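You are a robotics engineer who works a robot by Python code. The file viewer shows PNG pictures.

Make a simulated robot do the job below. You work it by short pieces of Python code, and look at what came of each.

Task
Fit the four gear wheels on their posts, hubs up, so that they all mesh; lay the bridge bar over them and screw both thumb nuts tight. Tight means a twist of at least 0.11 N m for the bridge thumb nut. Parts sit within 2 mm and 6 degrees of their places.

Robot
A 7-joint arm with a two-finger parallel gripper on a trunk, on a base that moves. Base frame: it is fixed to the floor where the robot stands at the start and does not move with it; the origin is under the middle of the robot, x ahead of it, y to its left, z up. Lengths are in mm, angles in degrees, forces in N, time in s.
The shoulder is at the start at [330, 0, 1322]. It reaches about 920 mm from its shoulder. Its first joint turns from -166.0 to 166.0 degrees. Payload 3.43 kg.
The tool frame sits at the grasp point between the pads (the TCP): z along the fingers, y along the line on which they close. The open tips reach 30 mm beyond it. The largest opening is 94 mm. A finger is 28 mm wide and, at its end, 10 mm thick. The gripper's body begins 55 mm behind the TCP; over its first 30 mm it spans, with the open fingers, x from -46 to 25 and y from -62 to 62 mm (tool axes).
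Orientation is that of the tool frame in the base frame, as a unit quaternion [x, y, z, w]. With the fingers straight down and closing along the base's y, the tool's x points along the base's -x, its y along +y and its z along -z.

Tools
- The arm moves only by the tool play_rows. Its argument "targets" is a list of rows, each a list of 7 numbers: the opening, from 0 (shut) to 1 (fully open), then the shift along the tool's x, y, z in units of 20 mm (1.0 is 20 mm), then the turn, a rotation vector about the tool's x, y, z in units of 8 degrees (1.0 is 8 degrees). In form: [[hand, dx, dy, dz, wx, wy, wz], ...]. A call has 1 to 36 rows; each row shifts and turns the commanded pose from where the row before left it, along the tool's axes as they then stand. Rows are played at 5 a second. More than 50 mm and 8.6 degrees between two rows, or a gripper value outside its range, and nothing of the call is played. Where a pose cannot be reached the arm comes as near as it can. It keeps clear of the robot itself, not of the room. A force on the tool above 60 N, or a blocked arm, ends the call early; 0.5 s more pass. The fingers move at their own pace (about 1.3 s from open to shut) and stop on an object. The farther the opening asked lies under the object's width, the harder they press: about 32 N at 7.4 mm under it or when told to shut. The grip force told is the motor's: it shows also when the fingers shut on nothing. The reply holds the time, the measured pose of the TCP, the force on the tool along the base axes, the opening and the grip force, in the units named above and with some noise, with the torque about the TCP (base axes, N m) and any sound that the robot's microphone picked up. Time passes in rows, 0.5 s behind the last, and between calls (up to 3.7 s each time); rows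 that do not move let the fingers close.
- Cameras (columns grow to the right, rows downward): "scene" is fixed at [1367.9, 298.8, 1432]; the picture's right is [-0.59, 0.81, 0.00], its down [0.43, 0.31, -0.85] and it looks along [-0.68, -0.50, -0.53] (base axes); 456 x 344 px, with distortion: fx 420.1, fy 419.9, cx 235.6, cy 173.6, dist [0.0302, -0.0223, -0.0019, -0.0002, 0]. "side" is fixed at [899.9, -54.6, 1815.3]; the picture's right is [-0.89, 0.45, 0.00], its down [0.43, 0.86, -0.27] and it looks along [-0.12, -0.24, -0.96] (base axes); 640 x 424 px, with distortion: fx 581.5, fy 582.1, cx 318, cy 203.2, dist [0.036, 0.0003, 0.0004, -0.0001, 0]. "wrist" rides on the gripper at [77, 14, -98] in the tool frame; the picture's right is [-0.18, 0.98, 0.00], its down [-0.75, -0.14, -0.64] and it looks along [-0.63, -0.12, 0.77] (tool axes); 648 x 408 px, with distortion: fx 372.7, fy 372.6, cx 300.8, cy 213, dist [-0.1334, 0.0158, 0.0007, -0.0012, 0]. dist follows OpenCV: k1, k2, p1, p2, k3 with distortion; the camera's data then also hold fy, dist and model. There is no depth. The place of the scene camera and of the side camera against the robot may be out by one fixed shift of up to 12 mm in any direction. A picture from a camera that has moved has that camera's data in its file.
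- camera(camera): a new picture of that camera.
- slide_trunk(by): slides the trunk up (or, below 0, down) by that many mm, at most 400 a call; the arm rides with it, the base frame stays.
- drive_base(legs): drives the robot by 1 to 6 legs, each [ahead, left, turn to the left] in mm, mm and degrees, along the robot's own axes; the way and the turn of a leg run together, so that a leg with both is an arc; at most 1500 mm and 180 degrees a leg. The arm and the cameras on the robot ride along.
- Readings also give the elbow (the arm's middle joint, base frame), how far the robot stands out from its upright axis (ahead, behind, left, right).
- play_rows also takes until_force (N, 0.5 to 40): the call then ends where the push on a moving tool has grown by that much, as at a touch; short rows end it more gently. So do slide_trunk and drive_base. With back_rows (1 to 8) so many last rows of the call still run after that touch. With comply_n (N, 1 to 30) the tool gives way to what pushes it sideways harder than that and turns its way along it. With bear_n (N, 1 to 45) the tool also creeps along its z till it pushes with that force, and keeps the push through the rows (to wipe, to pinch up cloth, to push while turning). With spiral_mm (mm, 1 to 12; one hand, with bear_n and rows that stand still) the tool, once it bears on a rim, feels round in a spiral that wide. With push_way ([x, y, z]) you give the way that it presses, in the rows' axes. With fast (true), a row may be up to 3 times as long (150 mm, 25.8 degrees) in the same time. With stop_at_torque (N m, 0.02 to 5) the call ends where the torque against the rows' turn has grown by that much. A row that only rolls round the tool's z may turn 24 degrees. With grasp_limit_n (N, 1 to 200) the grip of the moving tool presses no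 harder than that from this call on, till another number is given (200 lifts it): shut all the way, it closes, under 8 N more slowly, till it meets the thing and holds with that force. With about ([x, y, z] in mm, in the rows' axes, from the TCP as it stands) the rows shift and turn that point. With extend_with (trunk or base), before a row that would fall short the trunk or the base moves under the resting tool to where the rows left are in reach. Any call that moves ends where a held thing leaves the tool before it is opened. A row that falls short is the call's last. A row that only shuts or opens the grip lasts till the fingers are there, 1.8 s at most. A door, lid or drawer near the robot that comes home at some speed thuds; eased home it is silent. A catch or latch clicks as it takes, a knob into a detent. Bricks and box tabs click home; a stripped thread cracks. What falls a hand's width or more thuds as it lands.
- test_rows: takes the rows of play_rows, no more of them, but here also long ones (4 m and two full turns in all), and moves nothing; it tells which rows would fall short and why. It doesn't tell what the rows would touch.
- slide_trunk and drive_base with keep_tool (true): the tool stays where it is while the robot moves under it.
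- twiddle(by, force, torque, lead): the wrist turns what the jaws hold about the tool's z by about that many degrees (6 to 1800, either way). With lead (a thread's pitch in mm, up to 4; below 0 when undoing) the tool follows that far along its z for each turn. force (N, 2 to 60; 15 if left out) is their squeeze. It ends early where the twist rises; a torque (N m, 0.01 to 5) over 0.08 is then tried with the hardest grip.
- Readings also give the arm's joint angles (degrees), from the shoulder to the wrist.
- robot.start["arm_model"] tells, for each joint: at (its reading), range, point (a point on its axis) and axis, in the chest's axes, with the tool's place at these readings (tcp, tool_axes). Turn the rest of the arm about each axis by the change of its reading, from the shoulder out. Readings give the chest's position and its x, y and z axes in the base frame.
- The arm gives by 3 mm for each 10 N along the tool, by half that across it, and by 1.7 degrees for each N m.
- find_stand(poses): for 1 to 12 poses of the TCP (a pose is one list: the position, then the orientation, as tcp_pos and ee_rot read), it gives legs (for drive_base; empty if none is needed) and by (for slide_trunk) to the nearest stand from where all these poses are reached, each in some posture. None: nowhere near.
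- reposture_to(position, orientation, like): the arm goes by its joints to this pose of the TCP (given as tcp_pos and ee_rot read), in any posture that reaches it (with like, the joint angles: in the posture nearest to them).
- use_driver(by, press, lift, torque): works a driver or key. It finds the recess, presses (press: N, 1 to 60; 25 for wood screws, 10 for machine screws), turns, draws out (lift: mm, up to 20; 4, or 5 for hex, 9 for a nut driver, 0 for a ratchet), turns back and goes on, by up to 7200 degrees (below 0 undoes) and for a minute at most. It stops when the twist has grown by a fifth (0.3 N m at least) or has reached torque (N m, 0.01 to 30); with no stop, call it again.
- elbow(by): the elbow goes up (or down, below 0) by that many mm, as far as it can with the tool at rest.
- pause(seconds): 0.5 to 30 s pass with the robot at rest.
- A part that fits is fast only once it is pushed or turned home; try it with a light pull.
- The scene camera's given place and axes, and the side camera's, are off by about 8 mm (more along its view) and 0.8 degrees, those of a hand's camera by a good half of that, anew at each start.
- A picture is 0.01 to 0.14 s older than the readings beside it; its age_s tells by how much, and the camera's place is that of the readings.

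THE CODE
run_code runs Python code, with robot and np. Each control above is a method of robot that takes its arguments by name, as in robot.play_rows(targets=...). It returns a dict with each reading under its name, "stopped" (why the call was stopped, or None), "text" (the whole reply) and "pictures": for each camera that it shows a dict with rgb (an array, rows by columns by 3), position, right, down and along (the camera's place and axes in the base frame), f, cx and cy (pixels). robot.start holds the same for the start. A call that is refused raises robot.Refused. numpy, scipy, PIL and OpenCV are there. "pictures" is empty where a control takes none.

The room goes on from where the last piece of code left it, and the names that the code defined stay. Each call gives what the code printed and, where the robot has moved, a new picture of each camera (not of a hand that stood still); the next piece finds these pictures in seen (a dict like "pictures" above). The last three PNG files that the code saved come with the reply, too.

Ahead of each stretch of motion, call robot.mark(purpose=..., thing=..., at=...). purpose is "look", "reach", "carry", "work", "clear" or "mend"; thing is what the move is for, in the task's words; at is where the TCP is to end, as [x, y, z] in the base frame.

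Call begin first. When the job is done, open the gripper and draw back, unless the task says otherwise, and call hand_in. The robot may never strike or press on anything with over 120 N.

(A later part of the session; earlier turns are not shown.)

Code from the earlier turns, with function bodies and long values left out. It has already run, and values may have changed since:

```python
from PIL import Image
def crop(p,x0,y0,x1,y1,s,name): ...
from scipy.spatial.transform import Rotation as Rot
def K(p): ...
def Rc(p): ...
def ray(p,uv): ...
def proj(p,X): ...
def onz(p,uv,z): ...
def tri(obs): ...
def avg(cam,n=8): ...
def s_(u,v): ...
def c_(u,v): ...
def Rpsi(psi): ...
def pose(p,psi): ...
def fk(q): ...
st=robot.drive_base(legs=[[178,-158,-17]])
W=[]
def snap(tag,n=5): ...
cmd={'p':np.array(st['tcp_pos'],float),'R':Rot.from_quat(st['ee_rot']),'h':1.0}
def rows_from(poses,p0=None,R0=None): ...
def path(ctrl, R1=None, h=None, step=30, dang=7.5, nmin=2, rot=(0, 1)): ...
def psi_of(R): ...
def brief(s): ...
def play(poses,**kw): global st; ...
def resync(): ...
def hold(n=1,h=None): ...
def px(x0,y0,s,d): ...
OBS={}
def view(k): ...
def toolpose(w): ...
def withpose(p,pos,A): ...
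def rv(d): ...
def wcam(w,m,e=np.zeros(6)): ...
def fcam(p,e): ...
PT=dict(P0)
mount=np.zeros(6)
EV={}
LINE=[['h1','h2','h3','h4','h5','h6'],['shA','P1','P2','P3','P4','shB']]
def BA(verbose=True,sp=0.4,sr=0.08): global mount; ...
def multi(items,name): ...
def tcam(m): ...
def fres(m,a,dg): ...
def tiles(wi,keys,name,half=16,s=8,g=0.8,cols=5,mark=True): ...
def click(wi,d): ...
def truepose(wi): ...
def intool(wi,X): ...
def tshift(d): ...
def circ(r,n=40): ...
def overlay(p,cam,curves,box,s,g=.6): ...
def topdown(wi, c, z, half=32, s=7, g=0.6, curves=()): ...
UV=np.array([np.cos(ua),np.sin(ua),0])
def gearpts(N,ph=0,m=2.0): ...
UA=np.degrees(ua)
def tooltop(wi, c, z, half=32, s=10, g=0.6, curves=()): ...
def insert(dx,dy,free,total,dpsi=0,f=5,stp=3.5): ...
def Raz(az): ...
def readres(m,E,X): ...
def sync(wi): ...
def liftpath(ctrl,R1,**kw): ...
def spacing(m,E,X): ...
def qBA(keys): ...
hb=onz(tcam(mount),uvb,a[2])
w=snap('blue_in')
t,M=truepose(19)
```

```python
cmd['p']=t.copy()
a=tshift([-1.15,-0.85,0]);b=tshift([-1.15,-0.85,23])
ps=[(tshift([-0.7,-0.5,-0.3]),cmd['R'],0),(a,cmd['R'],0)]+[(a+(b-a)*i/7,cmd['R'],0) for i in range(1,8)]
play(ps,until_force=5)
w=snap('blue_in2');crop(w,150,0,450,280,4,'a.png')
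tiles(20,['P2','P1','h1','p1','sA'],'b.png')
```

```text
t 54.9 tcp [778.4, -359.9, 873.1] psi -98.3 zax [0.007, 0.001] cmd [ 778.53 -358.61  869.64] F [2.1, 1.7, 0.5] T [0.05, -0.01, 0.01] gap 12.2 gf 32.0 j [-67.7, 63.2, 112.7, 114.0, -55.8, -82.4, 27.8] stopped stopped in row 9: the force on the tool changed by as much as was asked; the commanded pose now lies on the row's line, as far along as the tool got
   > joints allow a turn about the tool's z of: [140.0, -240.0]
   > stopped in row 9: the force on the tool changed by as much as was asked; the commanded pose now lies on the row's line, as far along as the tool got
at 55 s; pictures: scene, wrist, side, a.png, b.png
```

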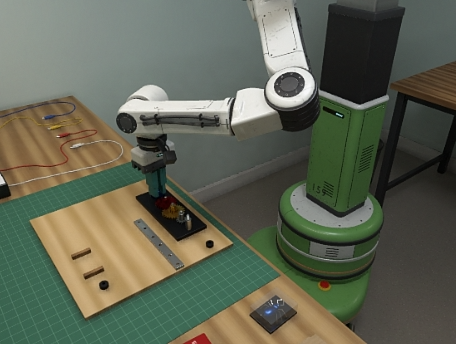

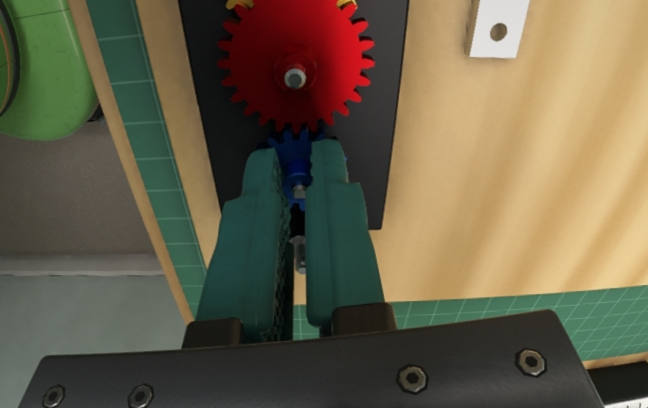

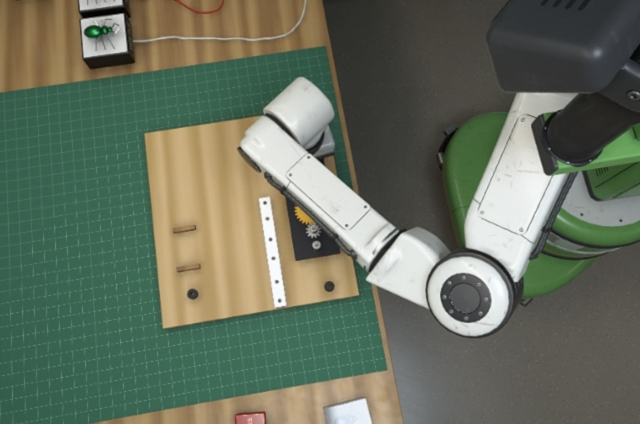

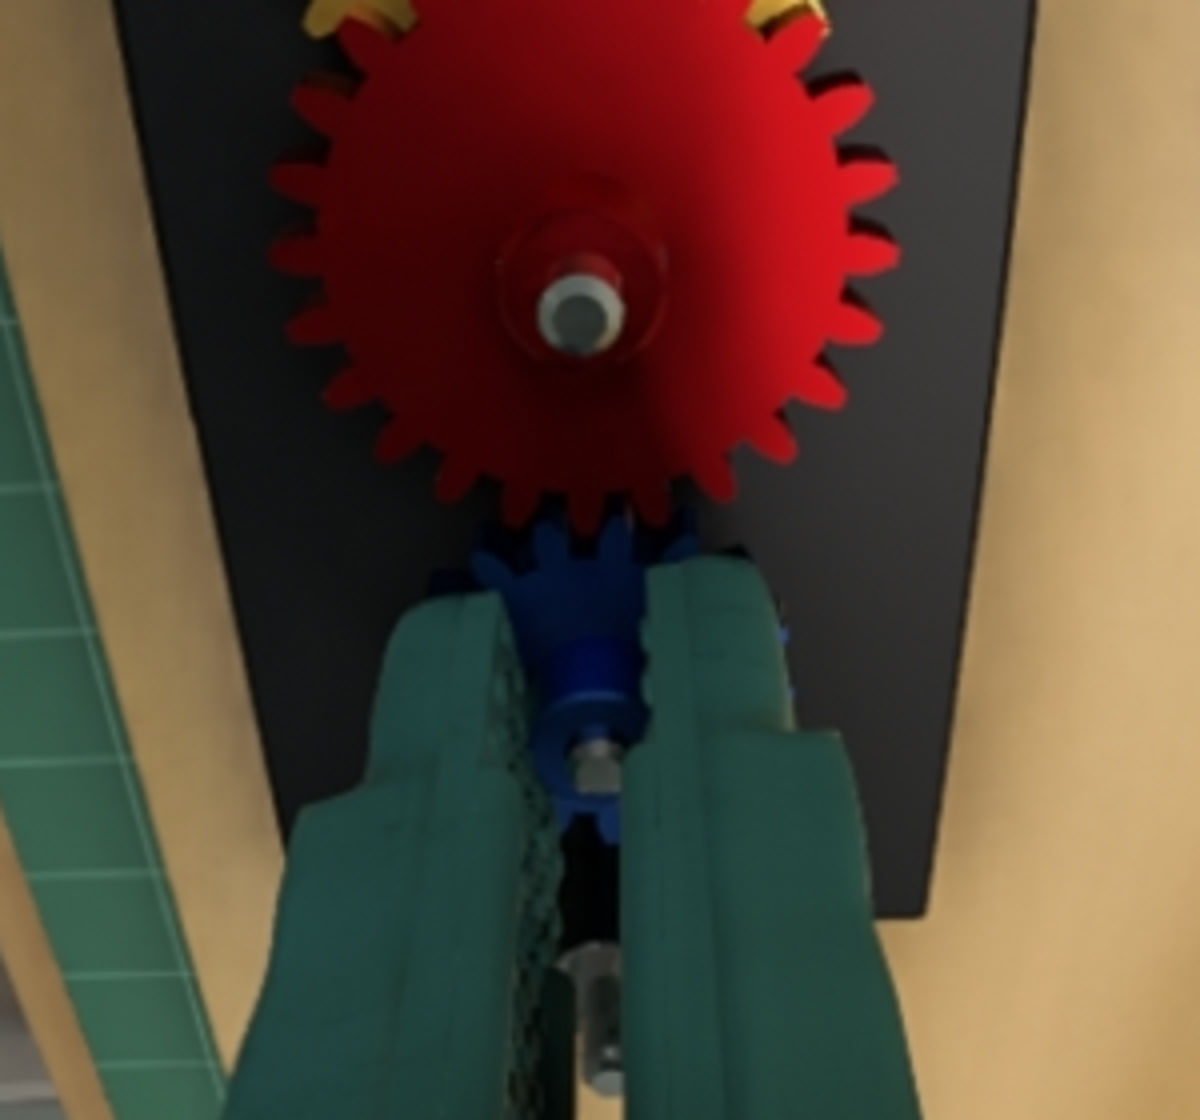

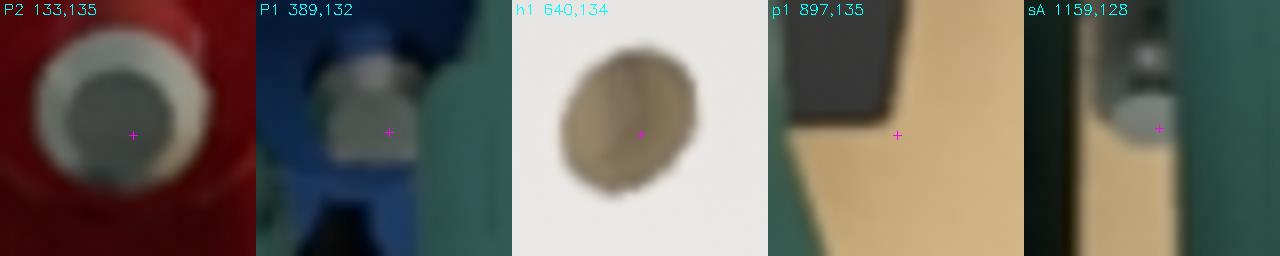

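```python
click(20,{'P2':(120,123),'P1':(373,127),'h1':(629,121),'p1':(889,126),'sA':(1150,121)})
qBA(['P1','h1','h6'])
t,M=truepose(20);print(t,intool(20,PT['P1']));cmd['p']=t.copy()
play(path([cmd['p']+[0.35,0.3,-3.2]],step=2),until_force=6)
w=snap('blue_seat');crop(w,150,0,450,280,4,'c.png')
if st['tcp_pos'][2]<872.3:
    cmd['p']=np.r_[t[:2],870.6]
    robot.mark(purpose='clear',thing='blue gear wheel',at=list(cmd['p']+[0,0,35]))
    play(hold(1,h=0.24))
    bc=(PT['h1']+PT['h6'])/2;d=PT['h6']-PT['h1'];baz=np.degrees(np.arctan2(d[1],d[0]))-UA;print(bc,baz)
    tgt=bc+[0,0,48]
    robot.mark(purpose='reach',thing='bridge bar',at=list(bc+[0,0,25]))
    play(path([cmd['p']+[0,0,60],cmd['p']+[35,0,50],tgt+[0,0,55],tgt],Raz(baz),h=0.36))
    w=snap('bar_near');crop(w,0,0,648,408,2,'a.png')
    tiles(22,['h1','h2','h3','h4','h5','P1','P2','P3','P4','sA','sB','shB','p4','p1','b1'],'b.png')
```

```text
mount [ 1.8   0.59  9.65  0.1   0.29 -0.54] +- [0.26 0.2  0.37 0.06 0.06 0.07]
19 [-0.78  0.41  0.94 -0.02  0.11  0.05] rms 0.27 {}
20 [ 0.36 -0.57  0.09 -0.05 -0.04 -0.03] rms 0.15 {}
P1 [ 778.34 -358.65  854.65] [0.23 0.29 0.43]
h1 [ 865.75 -336.01  817.13] [0.2  0.27 0.43]
h6 [ 915.41 -167.2   817.12] [0.28 0.28 0.43]
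[ 778.07 -358.95  872.71] [ 0.34  0.11 18.06]
t 55.5 tcp [777.4, -359.6, 870.4] psi -98.3 zax [0.004, -0.002] cmd [ 778.42 -358.65  869.51] F [0.9, 1.1, 0.9] T [0.06, -0.01, 0.05] gap 12.2 gf 32.1 j [-67.8, 63.0, 112.9, 113.6, -55.8, -82.0, 28.1] stopped None
   > joints allow a turn about the tool's z of: [150.0, -240.0]
t 56.3 tcp [777.7, -359.8, 869.7] psi -98.3 zax [0.004, -0.002] cmd [ 778.07 -358.95  870.6 ] F [0.4, 0.5, 2.4] T [0.02, -0.01, -0.03] gap 22.9 gf 0.1 j [-67.8, 63.0, 112.9, 113.5, -55.7, -82.0, 28.1] stopped None
   > mean force: [0.44, 0.36, 3.07]
   > joints allow a turn about the tool's z of: [150.0, -240.0]
[ 890.58 -251.61  817.12] 0.07201485276389974
t 58.8 tcp [891.0, -253.1, 865.9] psi -106.9 zax [0.004, 0.001] cmd [ 890.58 -251.61  865.12] F [0.5, 0.9, 0.2] T [0.02, -0.02, 0.0] gap 33.7 gf 0.0 j [-72.7, 68.2, 108.4, 93.8, -65.8, -74.4, 62.4] stopped None
   > joints allow a turn about the tool's z of: [110.0, -280.0]
at 59 s; pictures: scene, wrist, side, c.png, a.png, b.png
```

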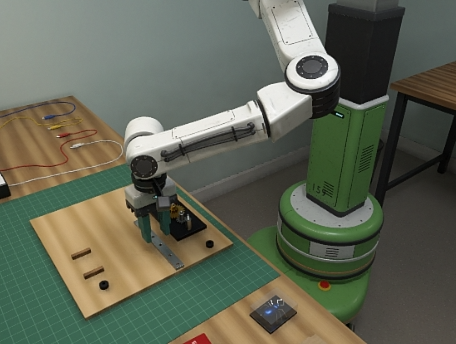

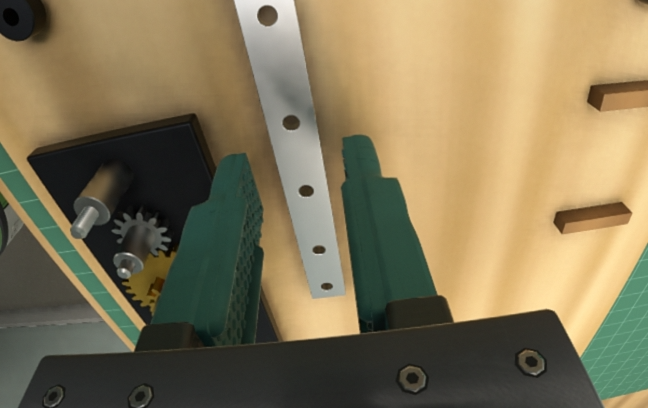

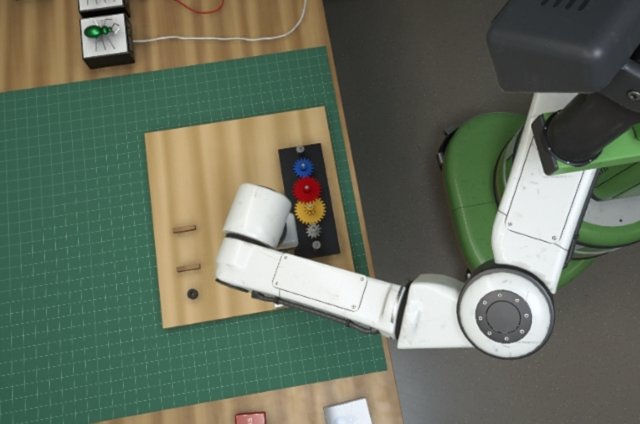

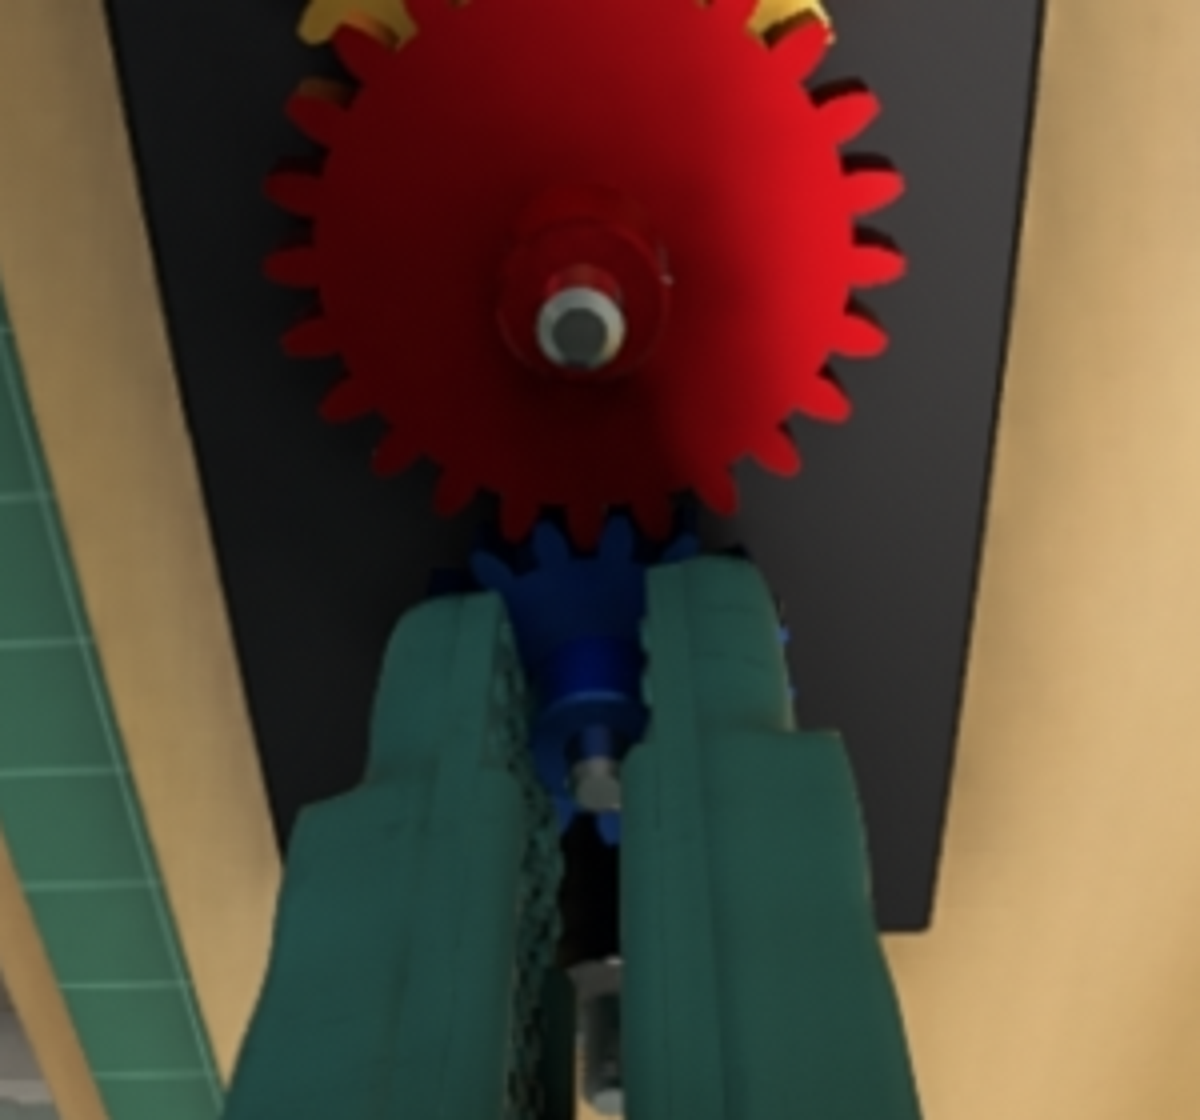

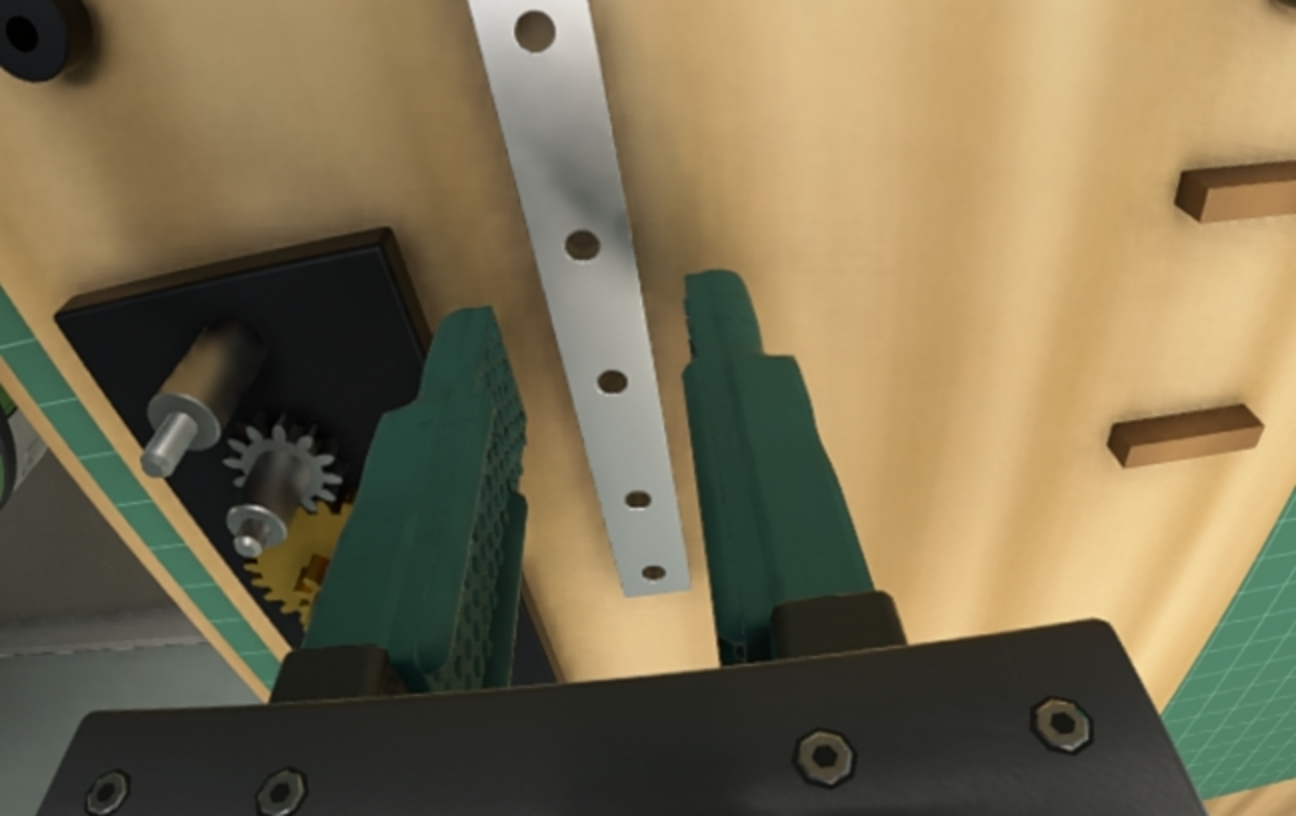

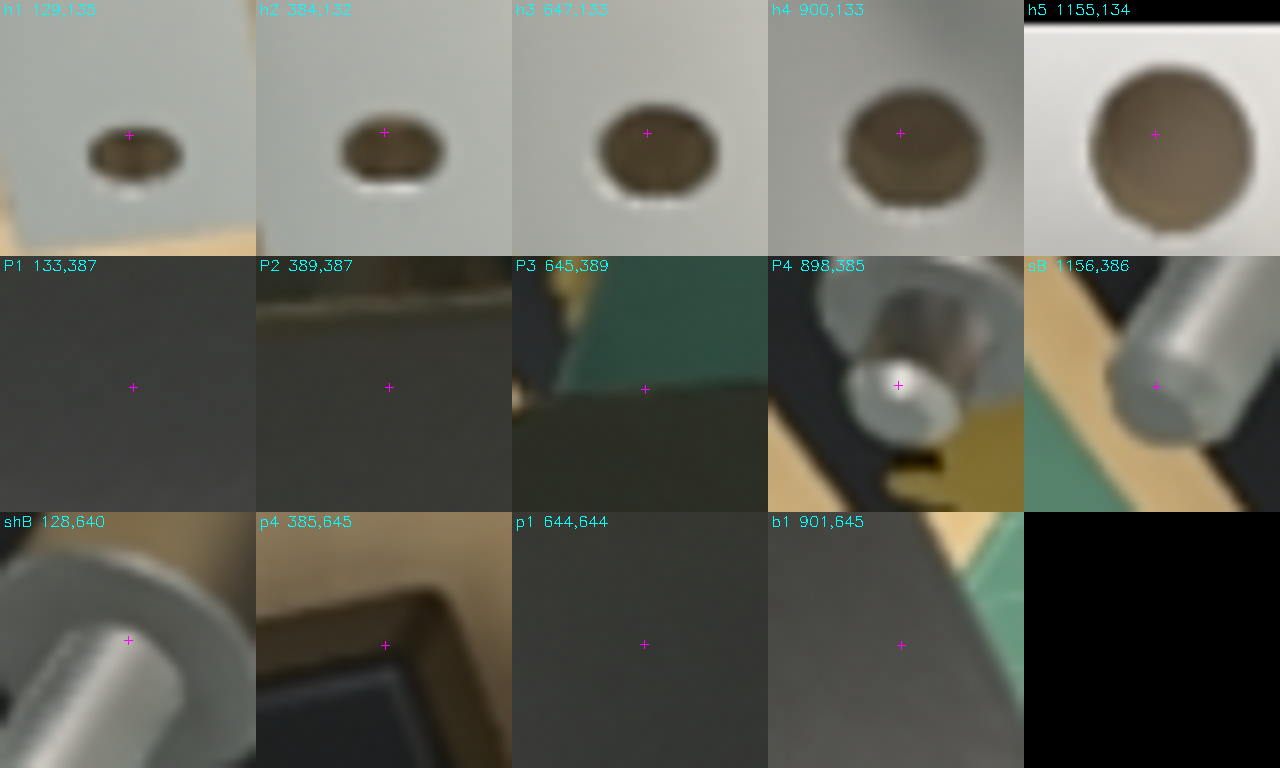

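```python
click(22,{'h1':(135,157),'h2':(392,152),'h3':(658,152),'h4':(914,150),'h5':(1171,149),'P4':(899,412),'sB':(1157,410),'p4':(399,662)})
OBS[22].update(px(0,0,2,{'shB':(184,422),'n2':(22,34),'p3':(54,317)}))
qBA(['h1','h6','sB','n2'])
bc=(PT['h1']+PT['h6'])/2
t,M=truepose(22);print(t-cmd['p'],intool(22,bc),intool(22,PT['h1']),intool(22,PT['h6']));cmd['p']=t.copy()
cmd['R']=Raz(psi_of(Rot.from_matrix(M))+180-UA+0.1)
play(path([bc+[0,0,25.3]],Raz(baz+0.1),h=0.32,step=6),until_force=3)
if st['stopped'] is None:
    play(hold(1,h=0.0),grasp_limit_n=45)
w=snap('bar_grip');crop(w,0,0,648,408,2,'a.png')
tiles(23,['h1','h2','h3','h4','h5','P4','sB','shB','p4','p3'],'b.png')
```

```text
mount [ 1.73  0.58  9.64  0.1   0.32 -0.54] +- [0.26 0.2  0.37 0.06 0.06 0.06]
20 [ 0.38 -0.6   0.15 -0.05 -0.04 -0.02] rms 0.14 {}
22 [-0.4   0.55 -1.15  0.11 -0.07  0.07] rms 0.18 {}
h1 [ 865.72 -336.01  817.23] [0.2  0.27 0.43]
h6 [ 915.44 -167.3   817.21] [0.27 0.27 0.43]
sB [ 819.02 -221.19  862.44] [0.23 0.25 0.42]
n2 [ 828.29 -151.6   822.19] [0.38 0.29 0.55]
[ 0.86 -0.25 -0.09] [-0.38 -1.02 47.81] [-88.31  -0.36  47.22] [87.56 -1.68 48.41]
t 60.4 tcp [890.1, -253.7, 843.1] psi -106.6 zax [0.002, 0.004] cmd [ 890.58 -251.65  842.52] F [0.2, -0.9, -0.1] T [-0.02, 0.01, -0.01] gap 29.6 gf 0.0 j [-72.1, 66.8, 110.3, 91.5, -64.8, -72.0, 62.3] stopped None
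   > joints allow a turn about the tool's z of: [110.0, -280.0]
t 61.4 tcp [890.3, -253.8, 842.7] psi -106.6 zax [0.002, 0.004] cmd [ 890.58 -251.65  842.52] F [0.5, -0.4, -0.6] T [-0.02, 0.01, 0.02] gap 19.4 gf 31.6 j [-72.0, 66.8, 110.2, 91.4, -64.8, -72.0, 62.4] stopped None
   > mean force: [0.21, 0.1, 0.26]
   > joints allow a turn about the tool's z of: [110.0, -280.0]
at 61 s; pictures: scene, wrist, side, a.png, b.png
```

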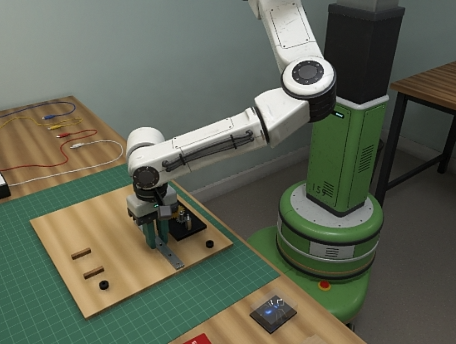

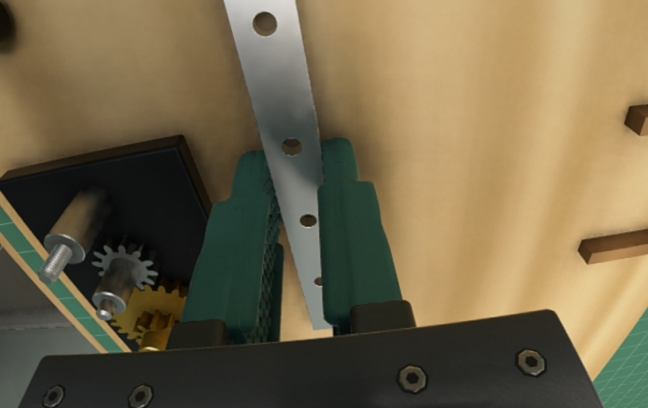

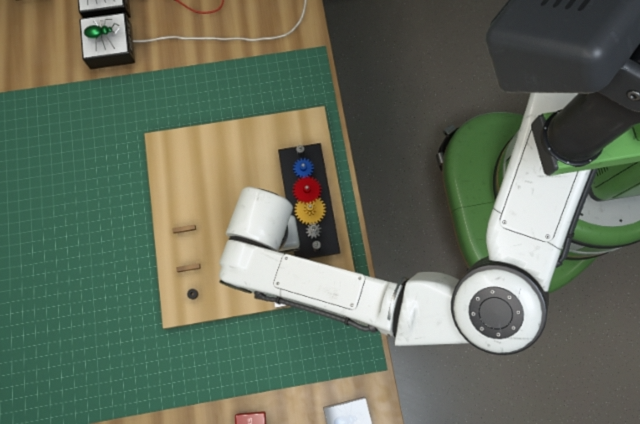

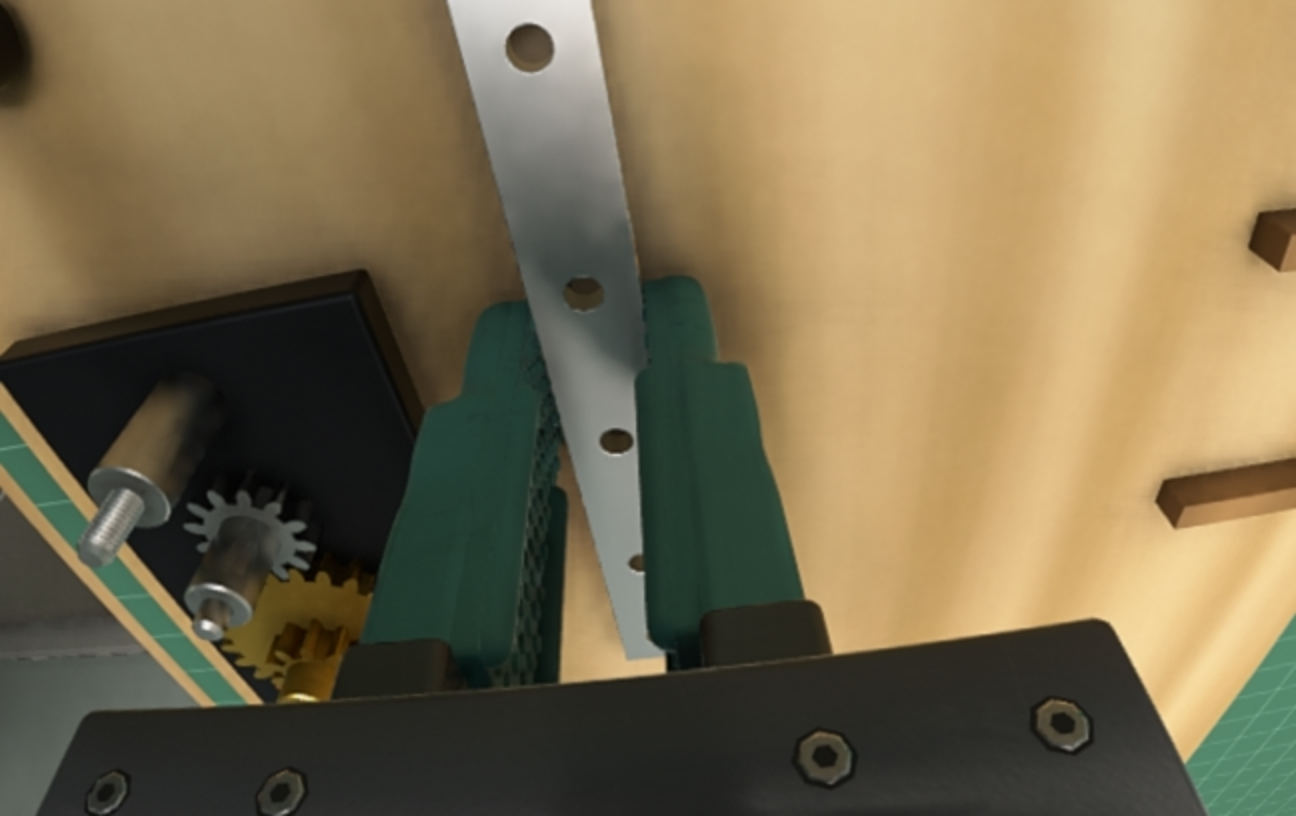

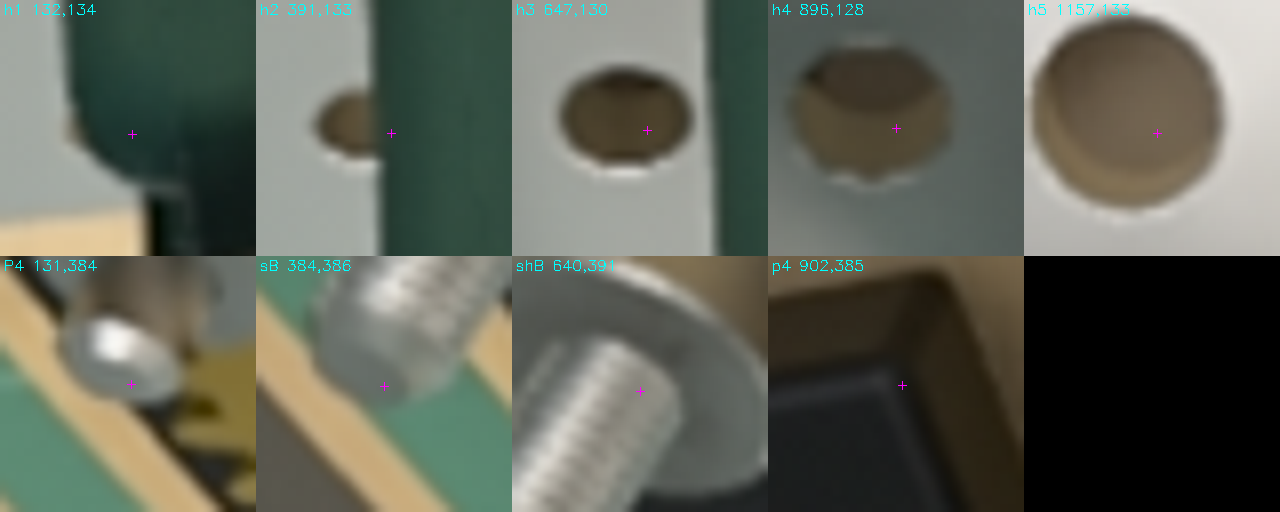

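```python
click(23,{'P4':(114,372),'sB':(362,374),'p4':(889,368),'h2':(369,127),'h3':(625,118),'h4':(871,112),'h5':(1127,113)})
OBS[23].update(px(0,0,2,{'shB':(129,498)}))
uvbar={k:OBS[23].pop(k) for k in('h2','h3','h4','h5')}
qBA(['sA','sB'])
t,M=truepose(23)
for k,uv in uvbar.items():print(k,intool(23,PT[k]),intool(23,onz(wcam(W[23],mount,EV[23]),uv,PT[k][2])))
print(t-cmd['p'],intool(23,bc))
HS={k:float((PT[k]-bc)@UV) for k in LINE[0]};print(HS)
pc=(PT['shA']+PT['shB'])/2;print({k:round(float((PT[k]-pc)@UV),2) for k in LINE[1]})
hx=intool(23,bc)[0]
tgt=pc+UV*hx;tgt[2]=862.5+31.5+12
p0=cmd['p'].copy();az0=baz+0.1
N=27;ps=[(p0+[0,0,z],cmd['R'],0) for z in(2,7,16)]
v=np.minimum(1,np.minimum(np.arange(1,N+1)/5,np.arange(N,0,-1)/4));sa=np.cumsum(v)/v.sum()
for i in range(N):
    s=(i+1)/N;g=np.clip((s-.1)/.9,0,1);g=g*g*(3-2*g)
    z=p0[2]+16+(920-p0[2]-16)*(1-(1-min(1,s/.35))**2)-(920-tgt[2])*(lambda x:x*x*(3-2*x))(np.clip((s-.7)/.3,0,1))
    ps.append((np.r_[p0[:2]+(tgt-p0)[:2]*g,z],Raz(az0+(180.1-az0)*sa[i]),0))
print(np.c_[np.array([p[0] for p in ps[3:]]),sa*180])
print(robot.test_rows(targets=rows_from(ps))['text'])
```

```text
mount [ 1.72  0.57  9.64  0.09  0.32 -0.54] +- [0.26 0.2  0.37 0.06 0.06 0.06]
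22 [-0.38  0.56 -1.11  0.11 -0.07  0.07] rms 0.18 {}
23 [ 0.13 -0.9   0.03 -0.01 -0.01  0.03] rms 0.10 {}
sA [ 769.09 -389.83  862.49] [0.25 0.31 0.41]
sB [ 819.04 -221.17  862.5 ] [0.23 0.25 0.41]
h2 [-56.8    0.62  24.7 ] [-56.86  -0.17  24.7 ]
h3 [-18.65   0.61  24.79] [-18.51   0.01  24.79]
h4 [15.53  0.6  24.88] [15.66  0.01 24.88]
h5 [56.72  0.66 24.99] [56.77  0.1  24.98]
[-1.05 -1.19 -0.45] [ 1.37  0.63 24.85]
{'h1': -87.93903212146205, 'h2': -58.17471686736139, 'h3': -20.021696158039443, 'h4': 14.157140087873094, 'h5': 55.35353580832981, 'h6': 87.94425498069609}
{'shA': -87.94, 'P1': -55.38, 'P2': -14.22, 'P3': 19.97, 'P4': 58.16, 'shB': 87.94}
[[ 890.58 -251.65  870.85    1.53]
 [ 890.58 -251.65  881.79    4.6 ]
 [ 890.53 -251.68  891.36    9.19]
 [ 889.78 -252.09  899.55   15.32]
 [ 888.16 -252.98  906.37   22.98]
 [ 885.74 -254.3   911.81   30.64]
 [ 882.62 -256.01  915.87   38.3 ]
 [ 878.86 -258.06  918.55   45.96]
 [ 874.55 -260.42  919.86   53.62]
 [ 869.77 -263.03  920.     61.28]
 [ 864.6  -265.86  920.     68.94]
 [ 859.12 -268.85  920.     76.6 ]
 [ 853.41 -271.97  920.     84.26]
 [ 847.56 -275.17  920.     91.91]
 [ 841.63 -278.41  920.     99.57]
 [ 835.72 -281.64  920.    107.23]
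 [ 829.9  -284.83  920.    114.89]
 [ 824.26 -287.91  920.    122.55]
 [ 818.86 -290.86  919.99  130.21]
 [ 813.8  -293.63  919.3   137.87]
 [ 809.15 -296.17  917.66  145.53]
 [ 805.   -298.44  915.42  153.19]
 [ 801.43 -300.39  912.87  160.85]
 [ 798.5  -301.99  910.34  168.51]
 [ 796.32 -303.19  908.14  174.26]
 [ 794.94 -303.94  906.59  178.09]
 [ 794.47 -304.2   906.    180.  ]]
every row is in reach
at 61 s; pictures: scene, wrist, side
```

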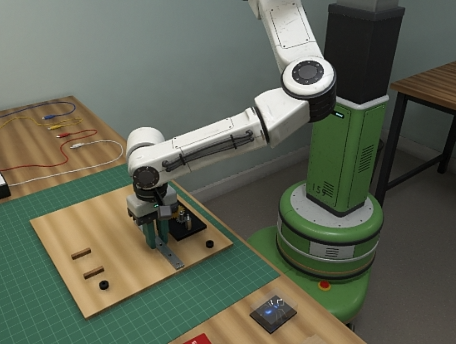

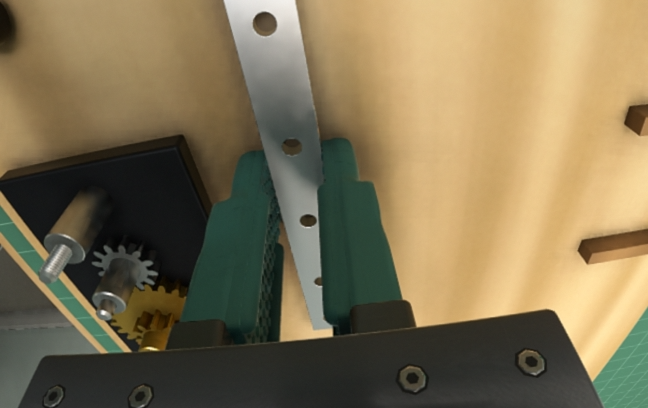

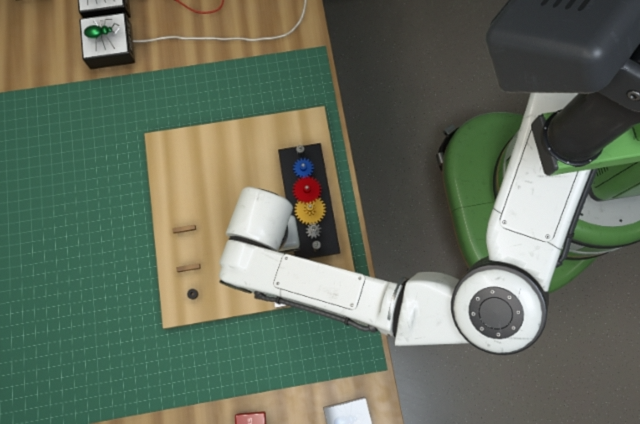

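```python
robot.mark(purpose='carry',thing='bridge bar',at=[tgt[0],tgt[1],880.5])
play(ps)
w=snap('bar_over');crop(w,0,0,648,408,2,'a.png')
tiles(24,['P1','P2','sA','shA','p4','p3','p1','p2','n2','n1','b3','b4','sB'],'b.png')
```

```text
t 67.8 tcp [794.1, -303.7, 903.9] psi 73.6 zax [0.0, 0.0] cmd [ 794.47 -304.2   906.  ] F [0.2, 0.4, -0.9] T [0.02, 0.01, 0.02] gap 19.4 gf 32.4 j [-84.6, 48.7, 100.1, 117.4, -48.8, -100.7, -122.6] stopped None
   > joints allow a turn about the tool's z of: [190.0, -60.0]
at 68 s; pictures: scene, wrist, side, a.png, b.png
```

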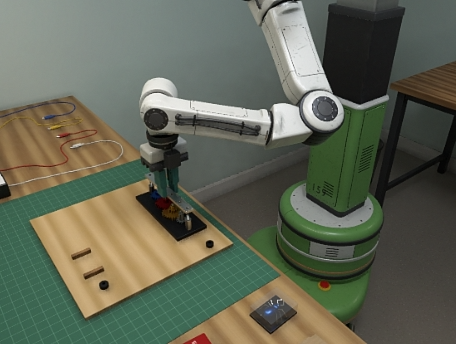

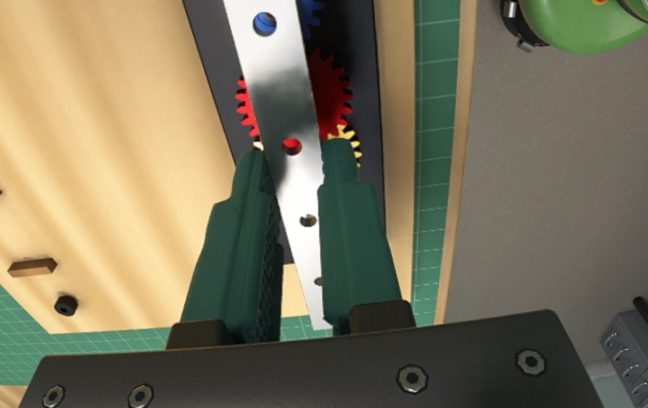

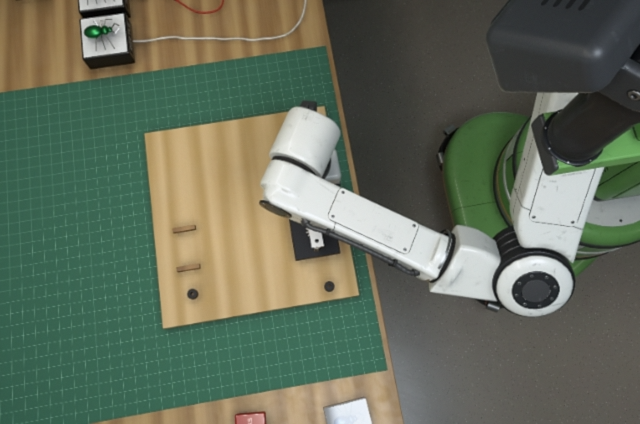

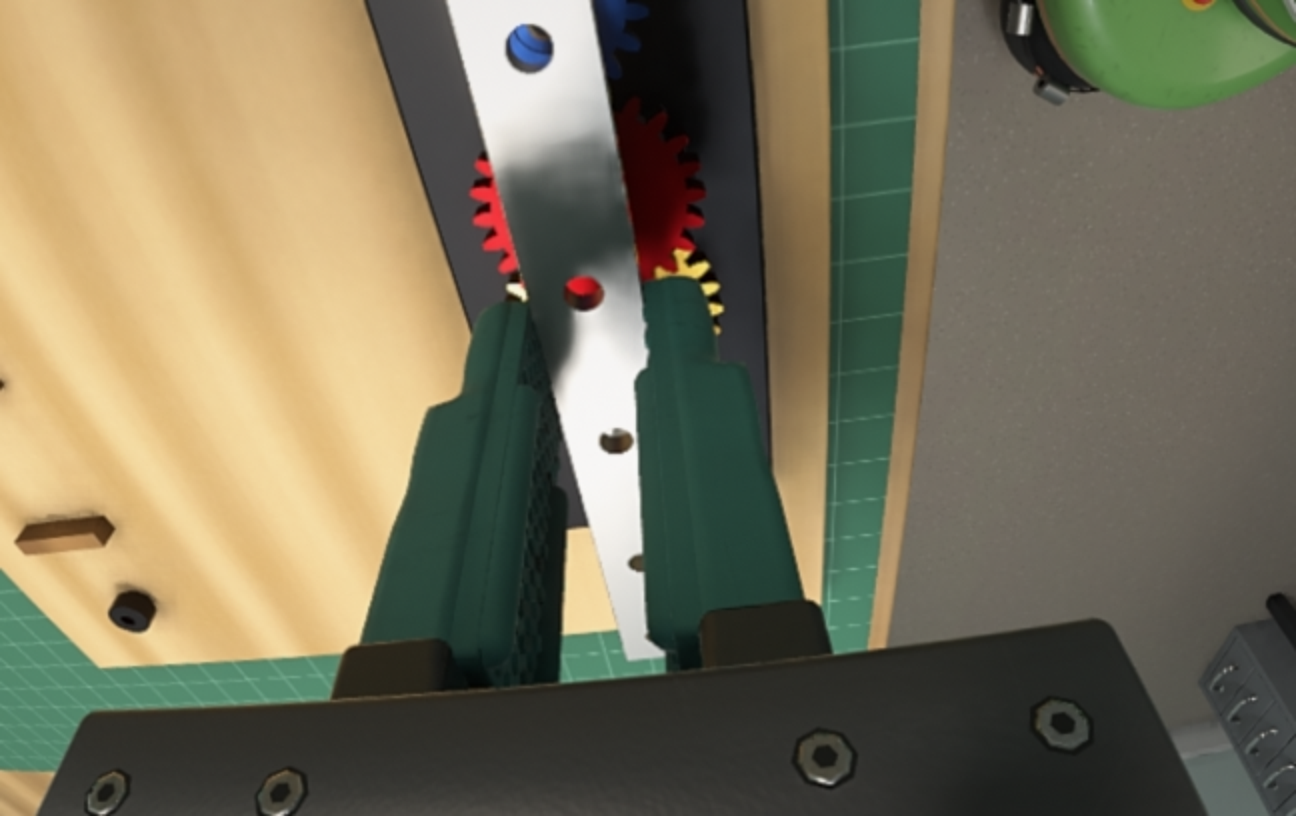

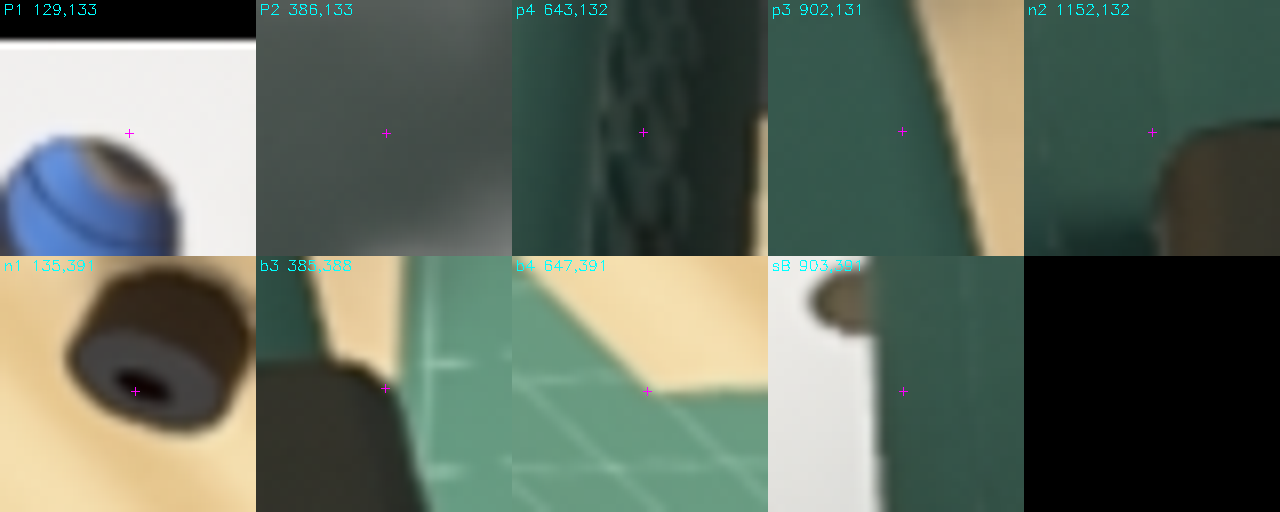

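```python
click(24,{'n1':(142,385),'b4':(655,394)})
qBA(['n1'])
def scenecurves():
    return [gearpts(24,UA-1.4)+PT['c2']+[0,0,6],gearpts(17,UA+12.8)+PT['c1']+[0,0,6],gearpts(26,UA+3.2)+PT['c3']+[0,0,6],
     np.vstack([np.linspace(PT[a],PT[b],20) for a,b in[('p1','p2'),('p2','p3'),('p3','p4'),('p4','p1')]])]
c=wcam(W[24],mount,EV[24])
Image.fromarray(overlay(W[24],c,scenecurves(),(170,0,400,180),6,g=.6)).save('a.png')
Image.fromarray(overlay(W[24],c,[],(170,0,400,180),6,g=.6)).save('b.png')
for k in LINE[1]:print(k,intool(24,PT[k]))
```

```text
mount [ 1.78  0.58  9.59  0.1   0.32 -0.53] +- [0.25 0.2  0.36 0.05 0.06 0.06]
23 [ 0.11 -0.89  0.03 -0.01 -0.01  0.03] rms 0.10 {}
24 [ 0.41  0.24 -0.22 -0.02 -0.04 -0.1 ] rms 0.12 {}
n1 [1044.77 -242.63  822.06] [0.31 0.35 0.56]
shA [88.63  0.09 55.27]
P1 [56.07 -0.09 49.68]
P2 [14.91 -0.25 49.65]
P3 [-19.28  -0.44  49.67]
P4 [-57.47  -0.57  49.62]
shB [-87.26  -0.69  55.05]
at 68 s; pictures: a.png, b.png
```

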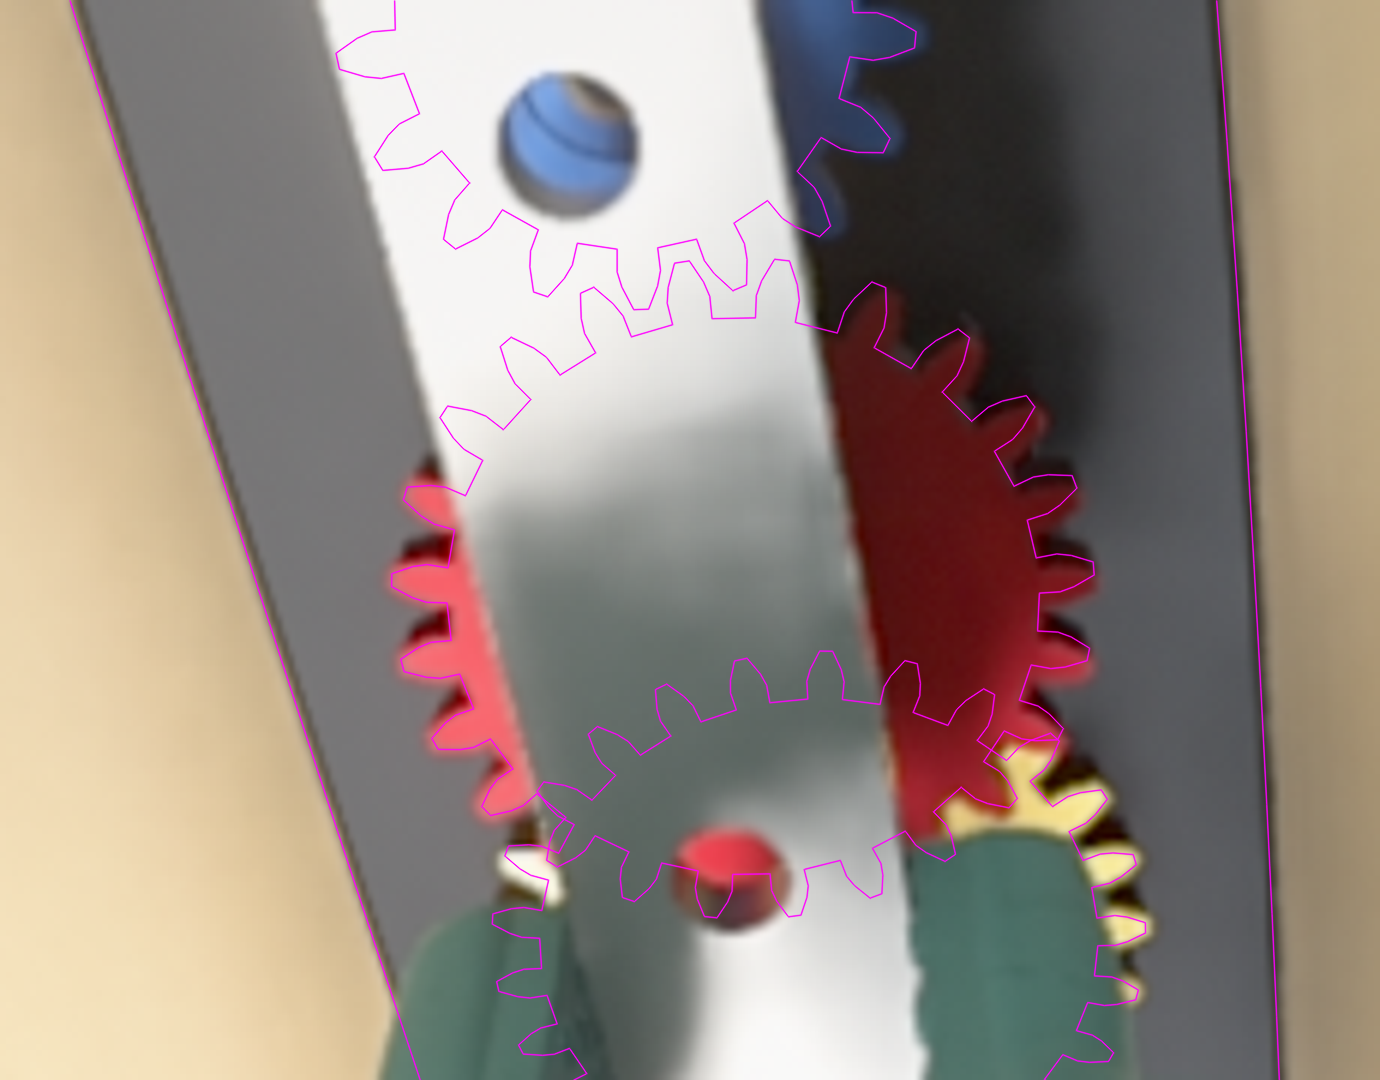

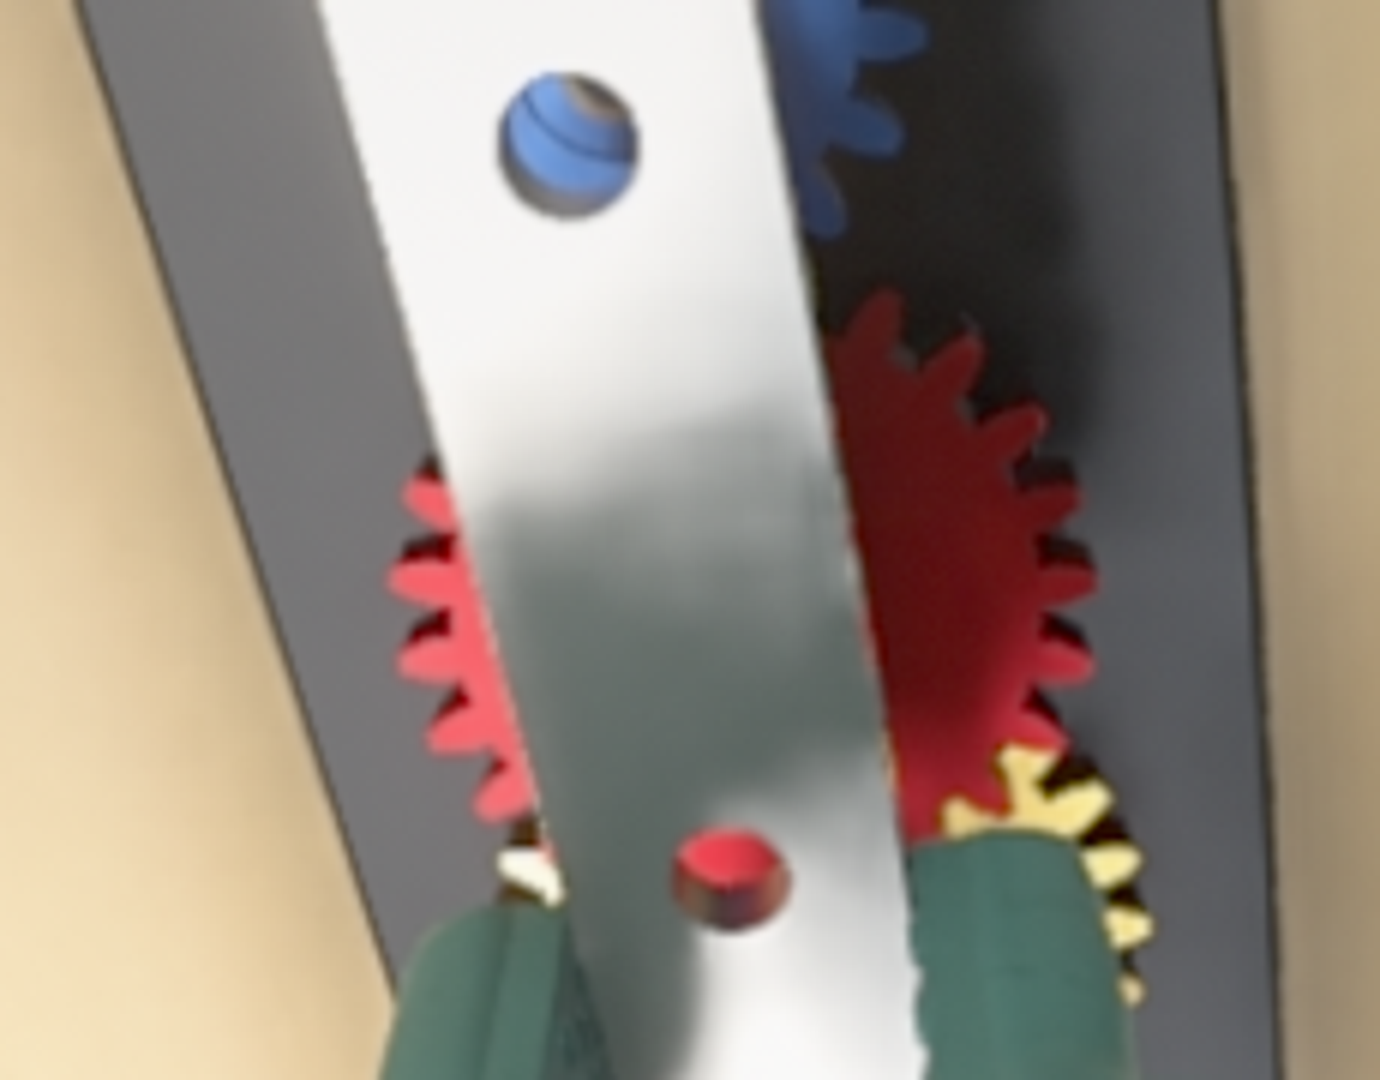

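```python
R1=Rot.from_euler('z',-0.15,degrees=True)*cmd['R']
play([(tshift([-0.7,-0.15,3.5]),R1,0),(tshift([-0.9,-0.2,7.5]),R1,0)],until_force=4)
w=snap('bar_low')
tiles(25,['n1','b4','P1'],'b.png')
c=wcam(W[25],mount)
Image.fromarray(overlay(W[25],c,[],(170,0,400,180),6,g=.6)).save('a.png')
```

```text
t 68.7 tcp [793.5, -302.8, 896.9] psi 73.6 zax [-0.002, -0.001] cmd [ 794.92 -303.39  898.5 ] F [0.3, 0.5, -1.5] T [0.01, 0.0, -0.01] gap 19.4 gf 32.4 j [-85.4, 48.4, 101.1, 116.8, -48.1, -99.8, -121.9] stopped None
   > joints allow a turn about the tool's z of: [190.0, -70.0]
at 69 s; pictures: scene, wrist, side, b.png, a.png
```

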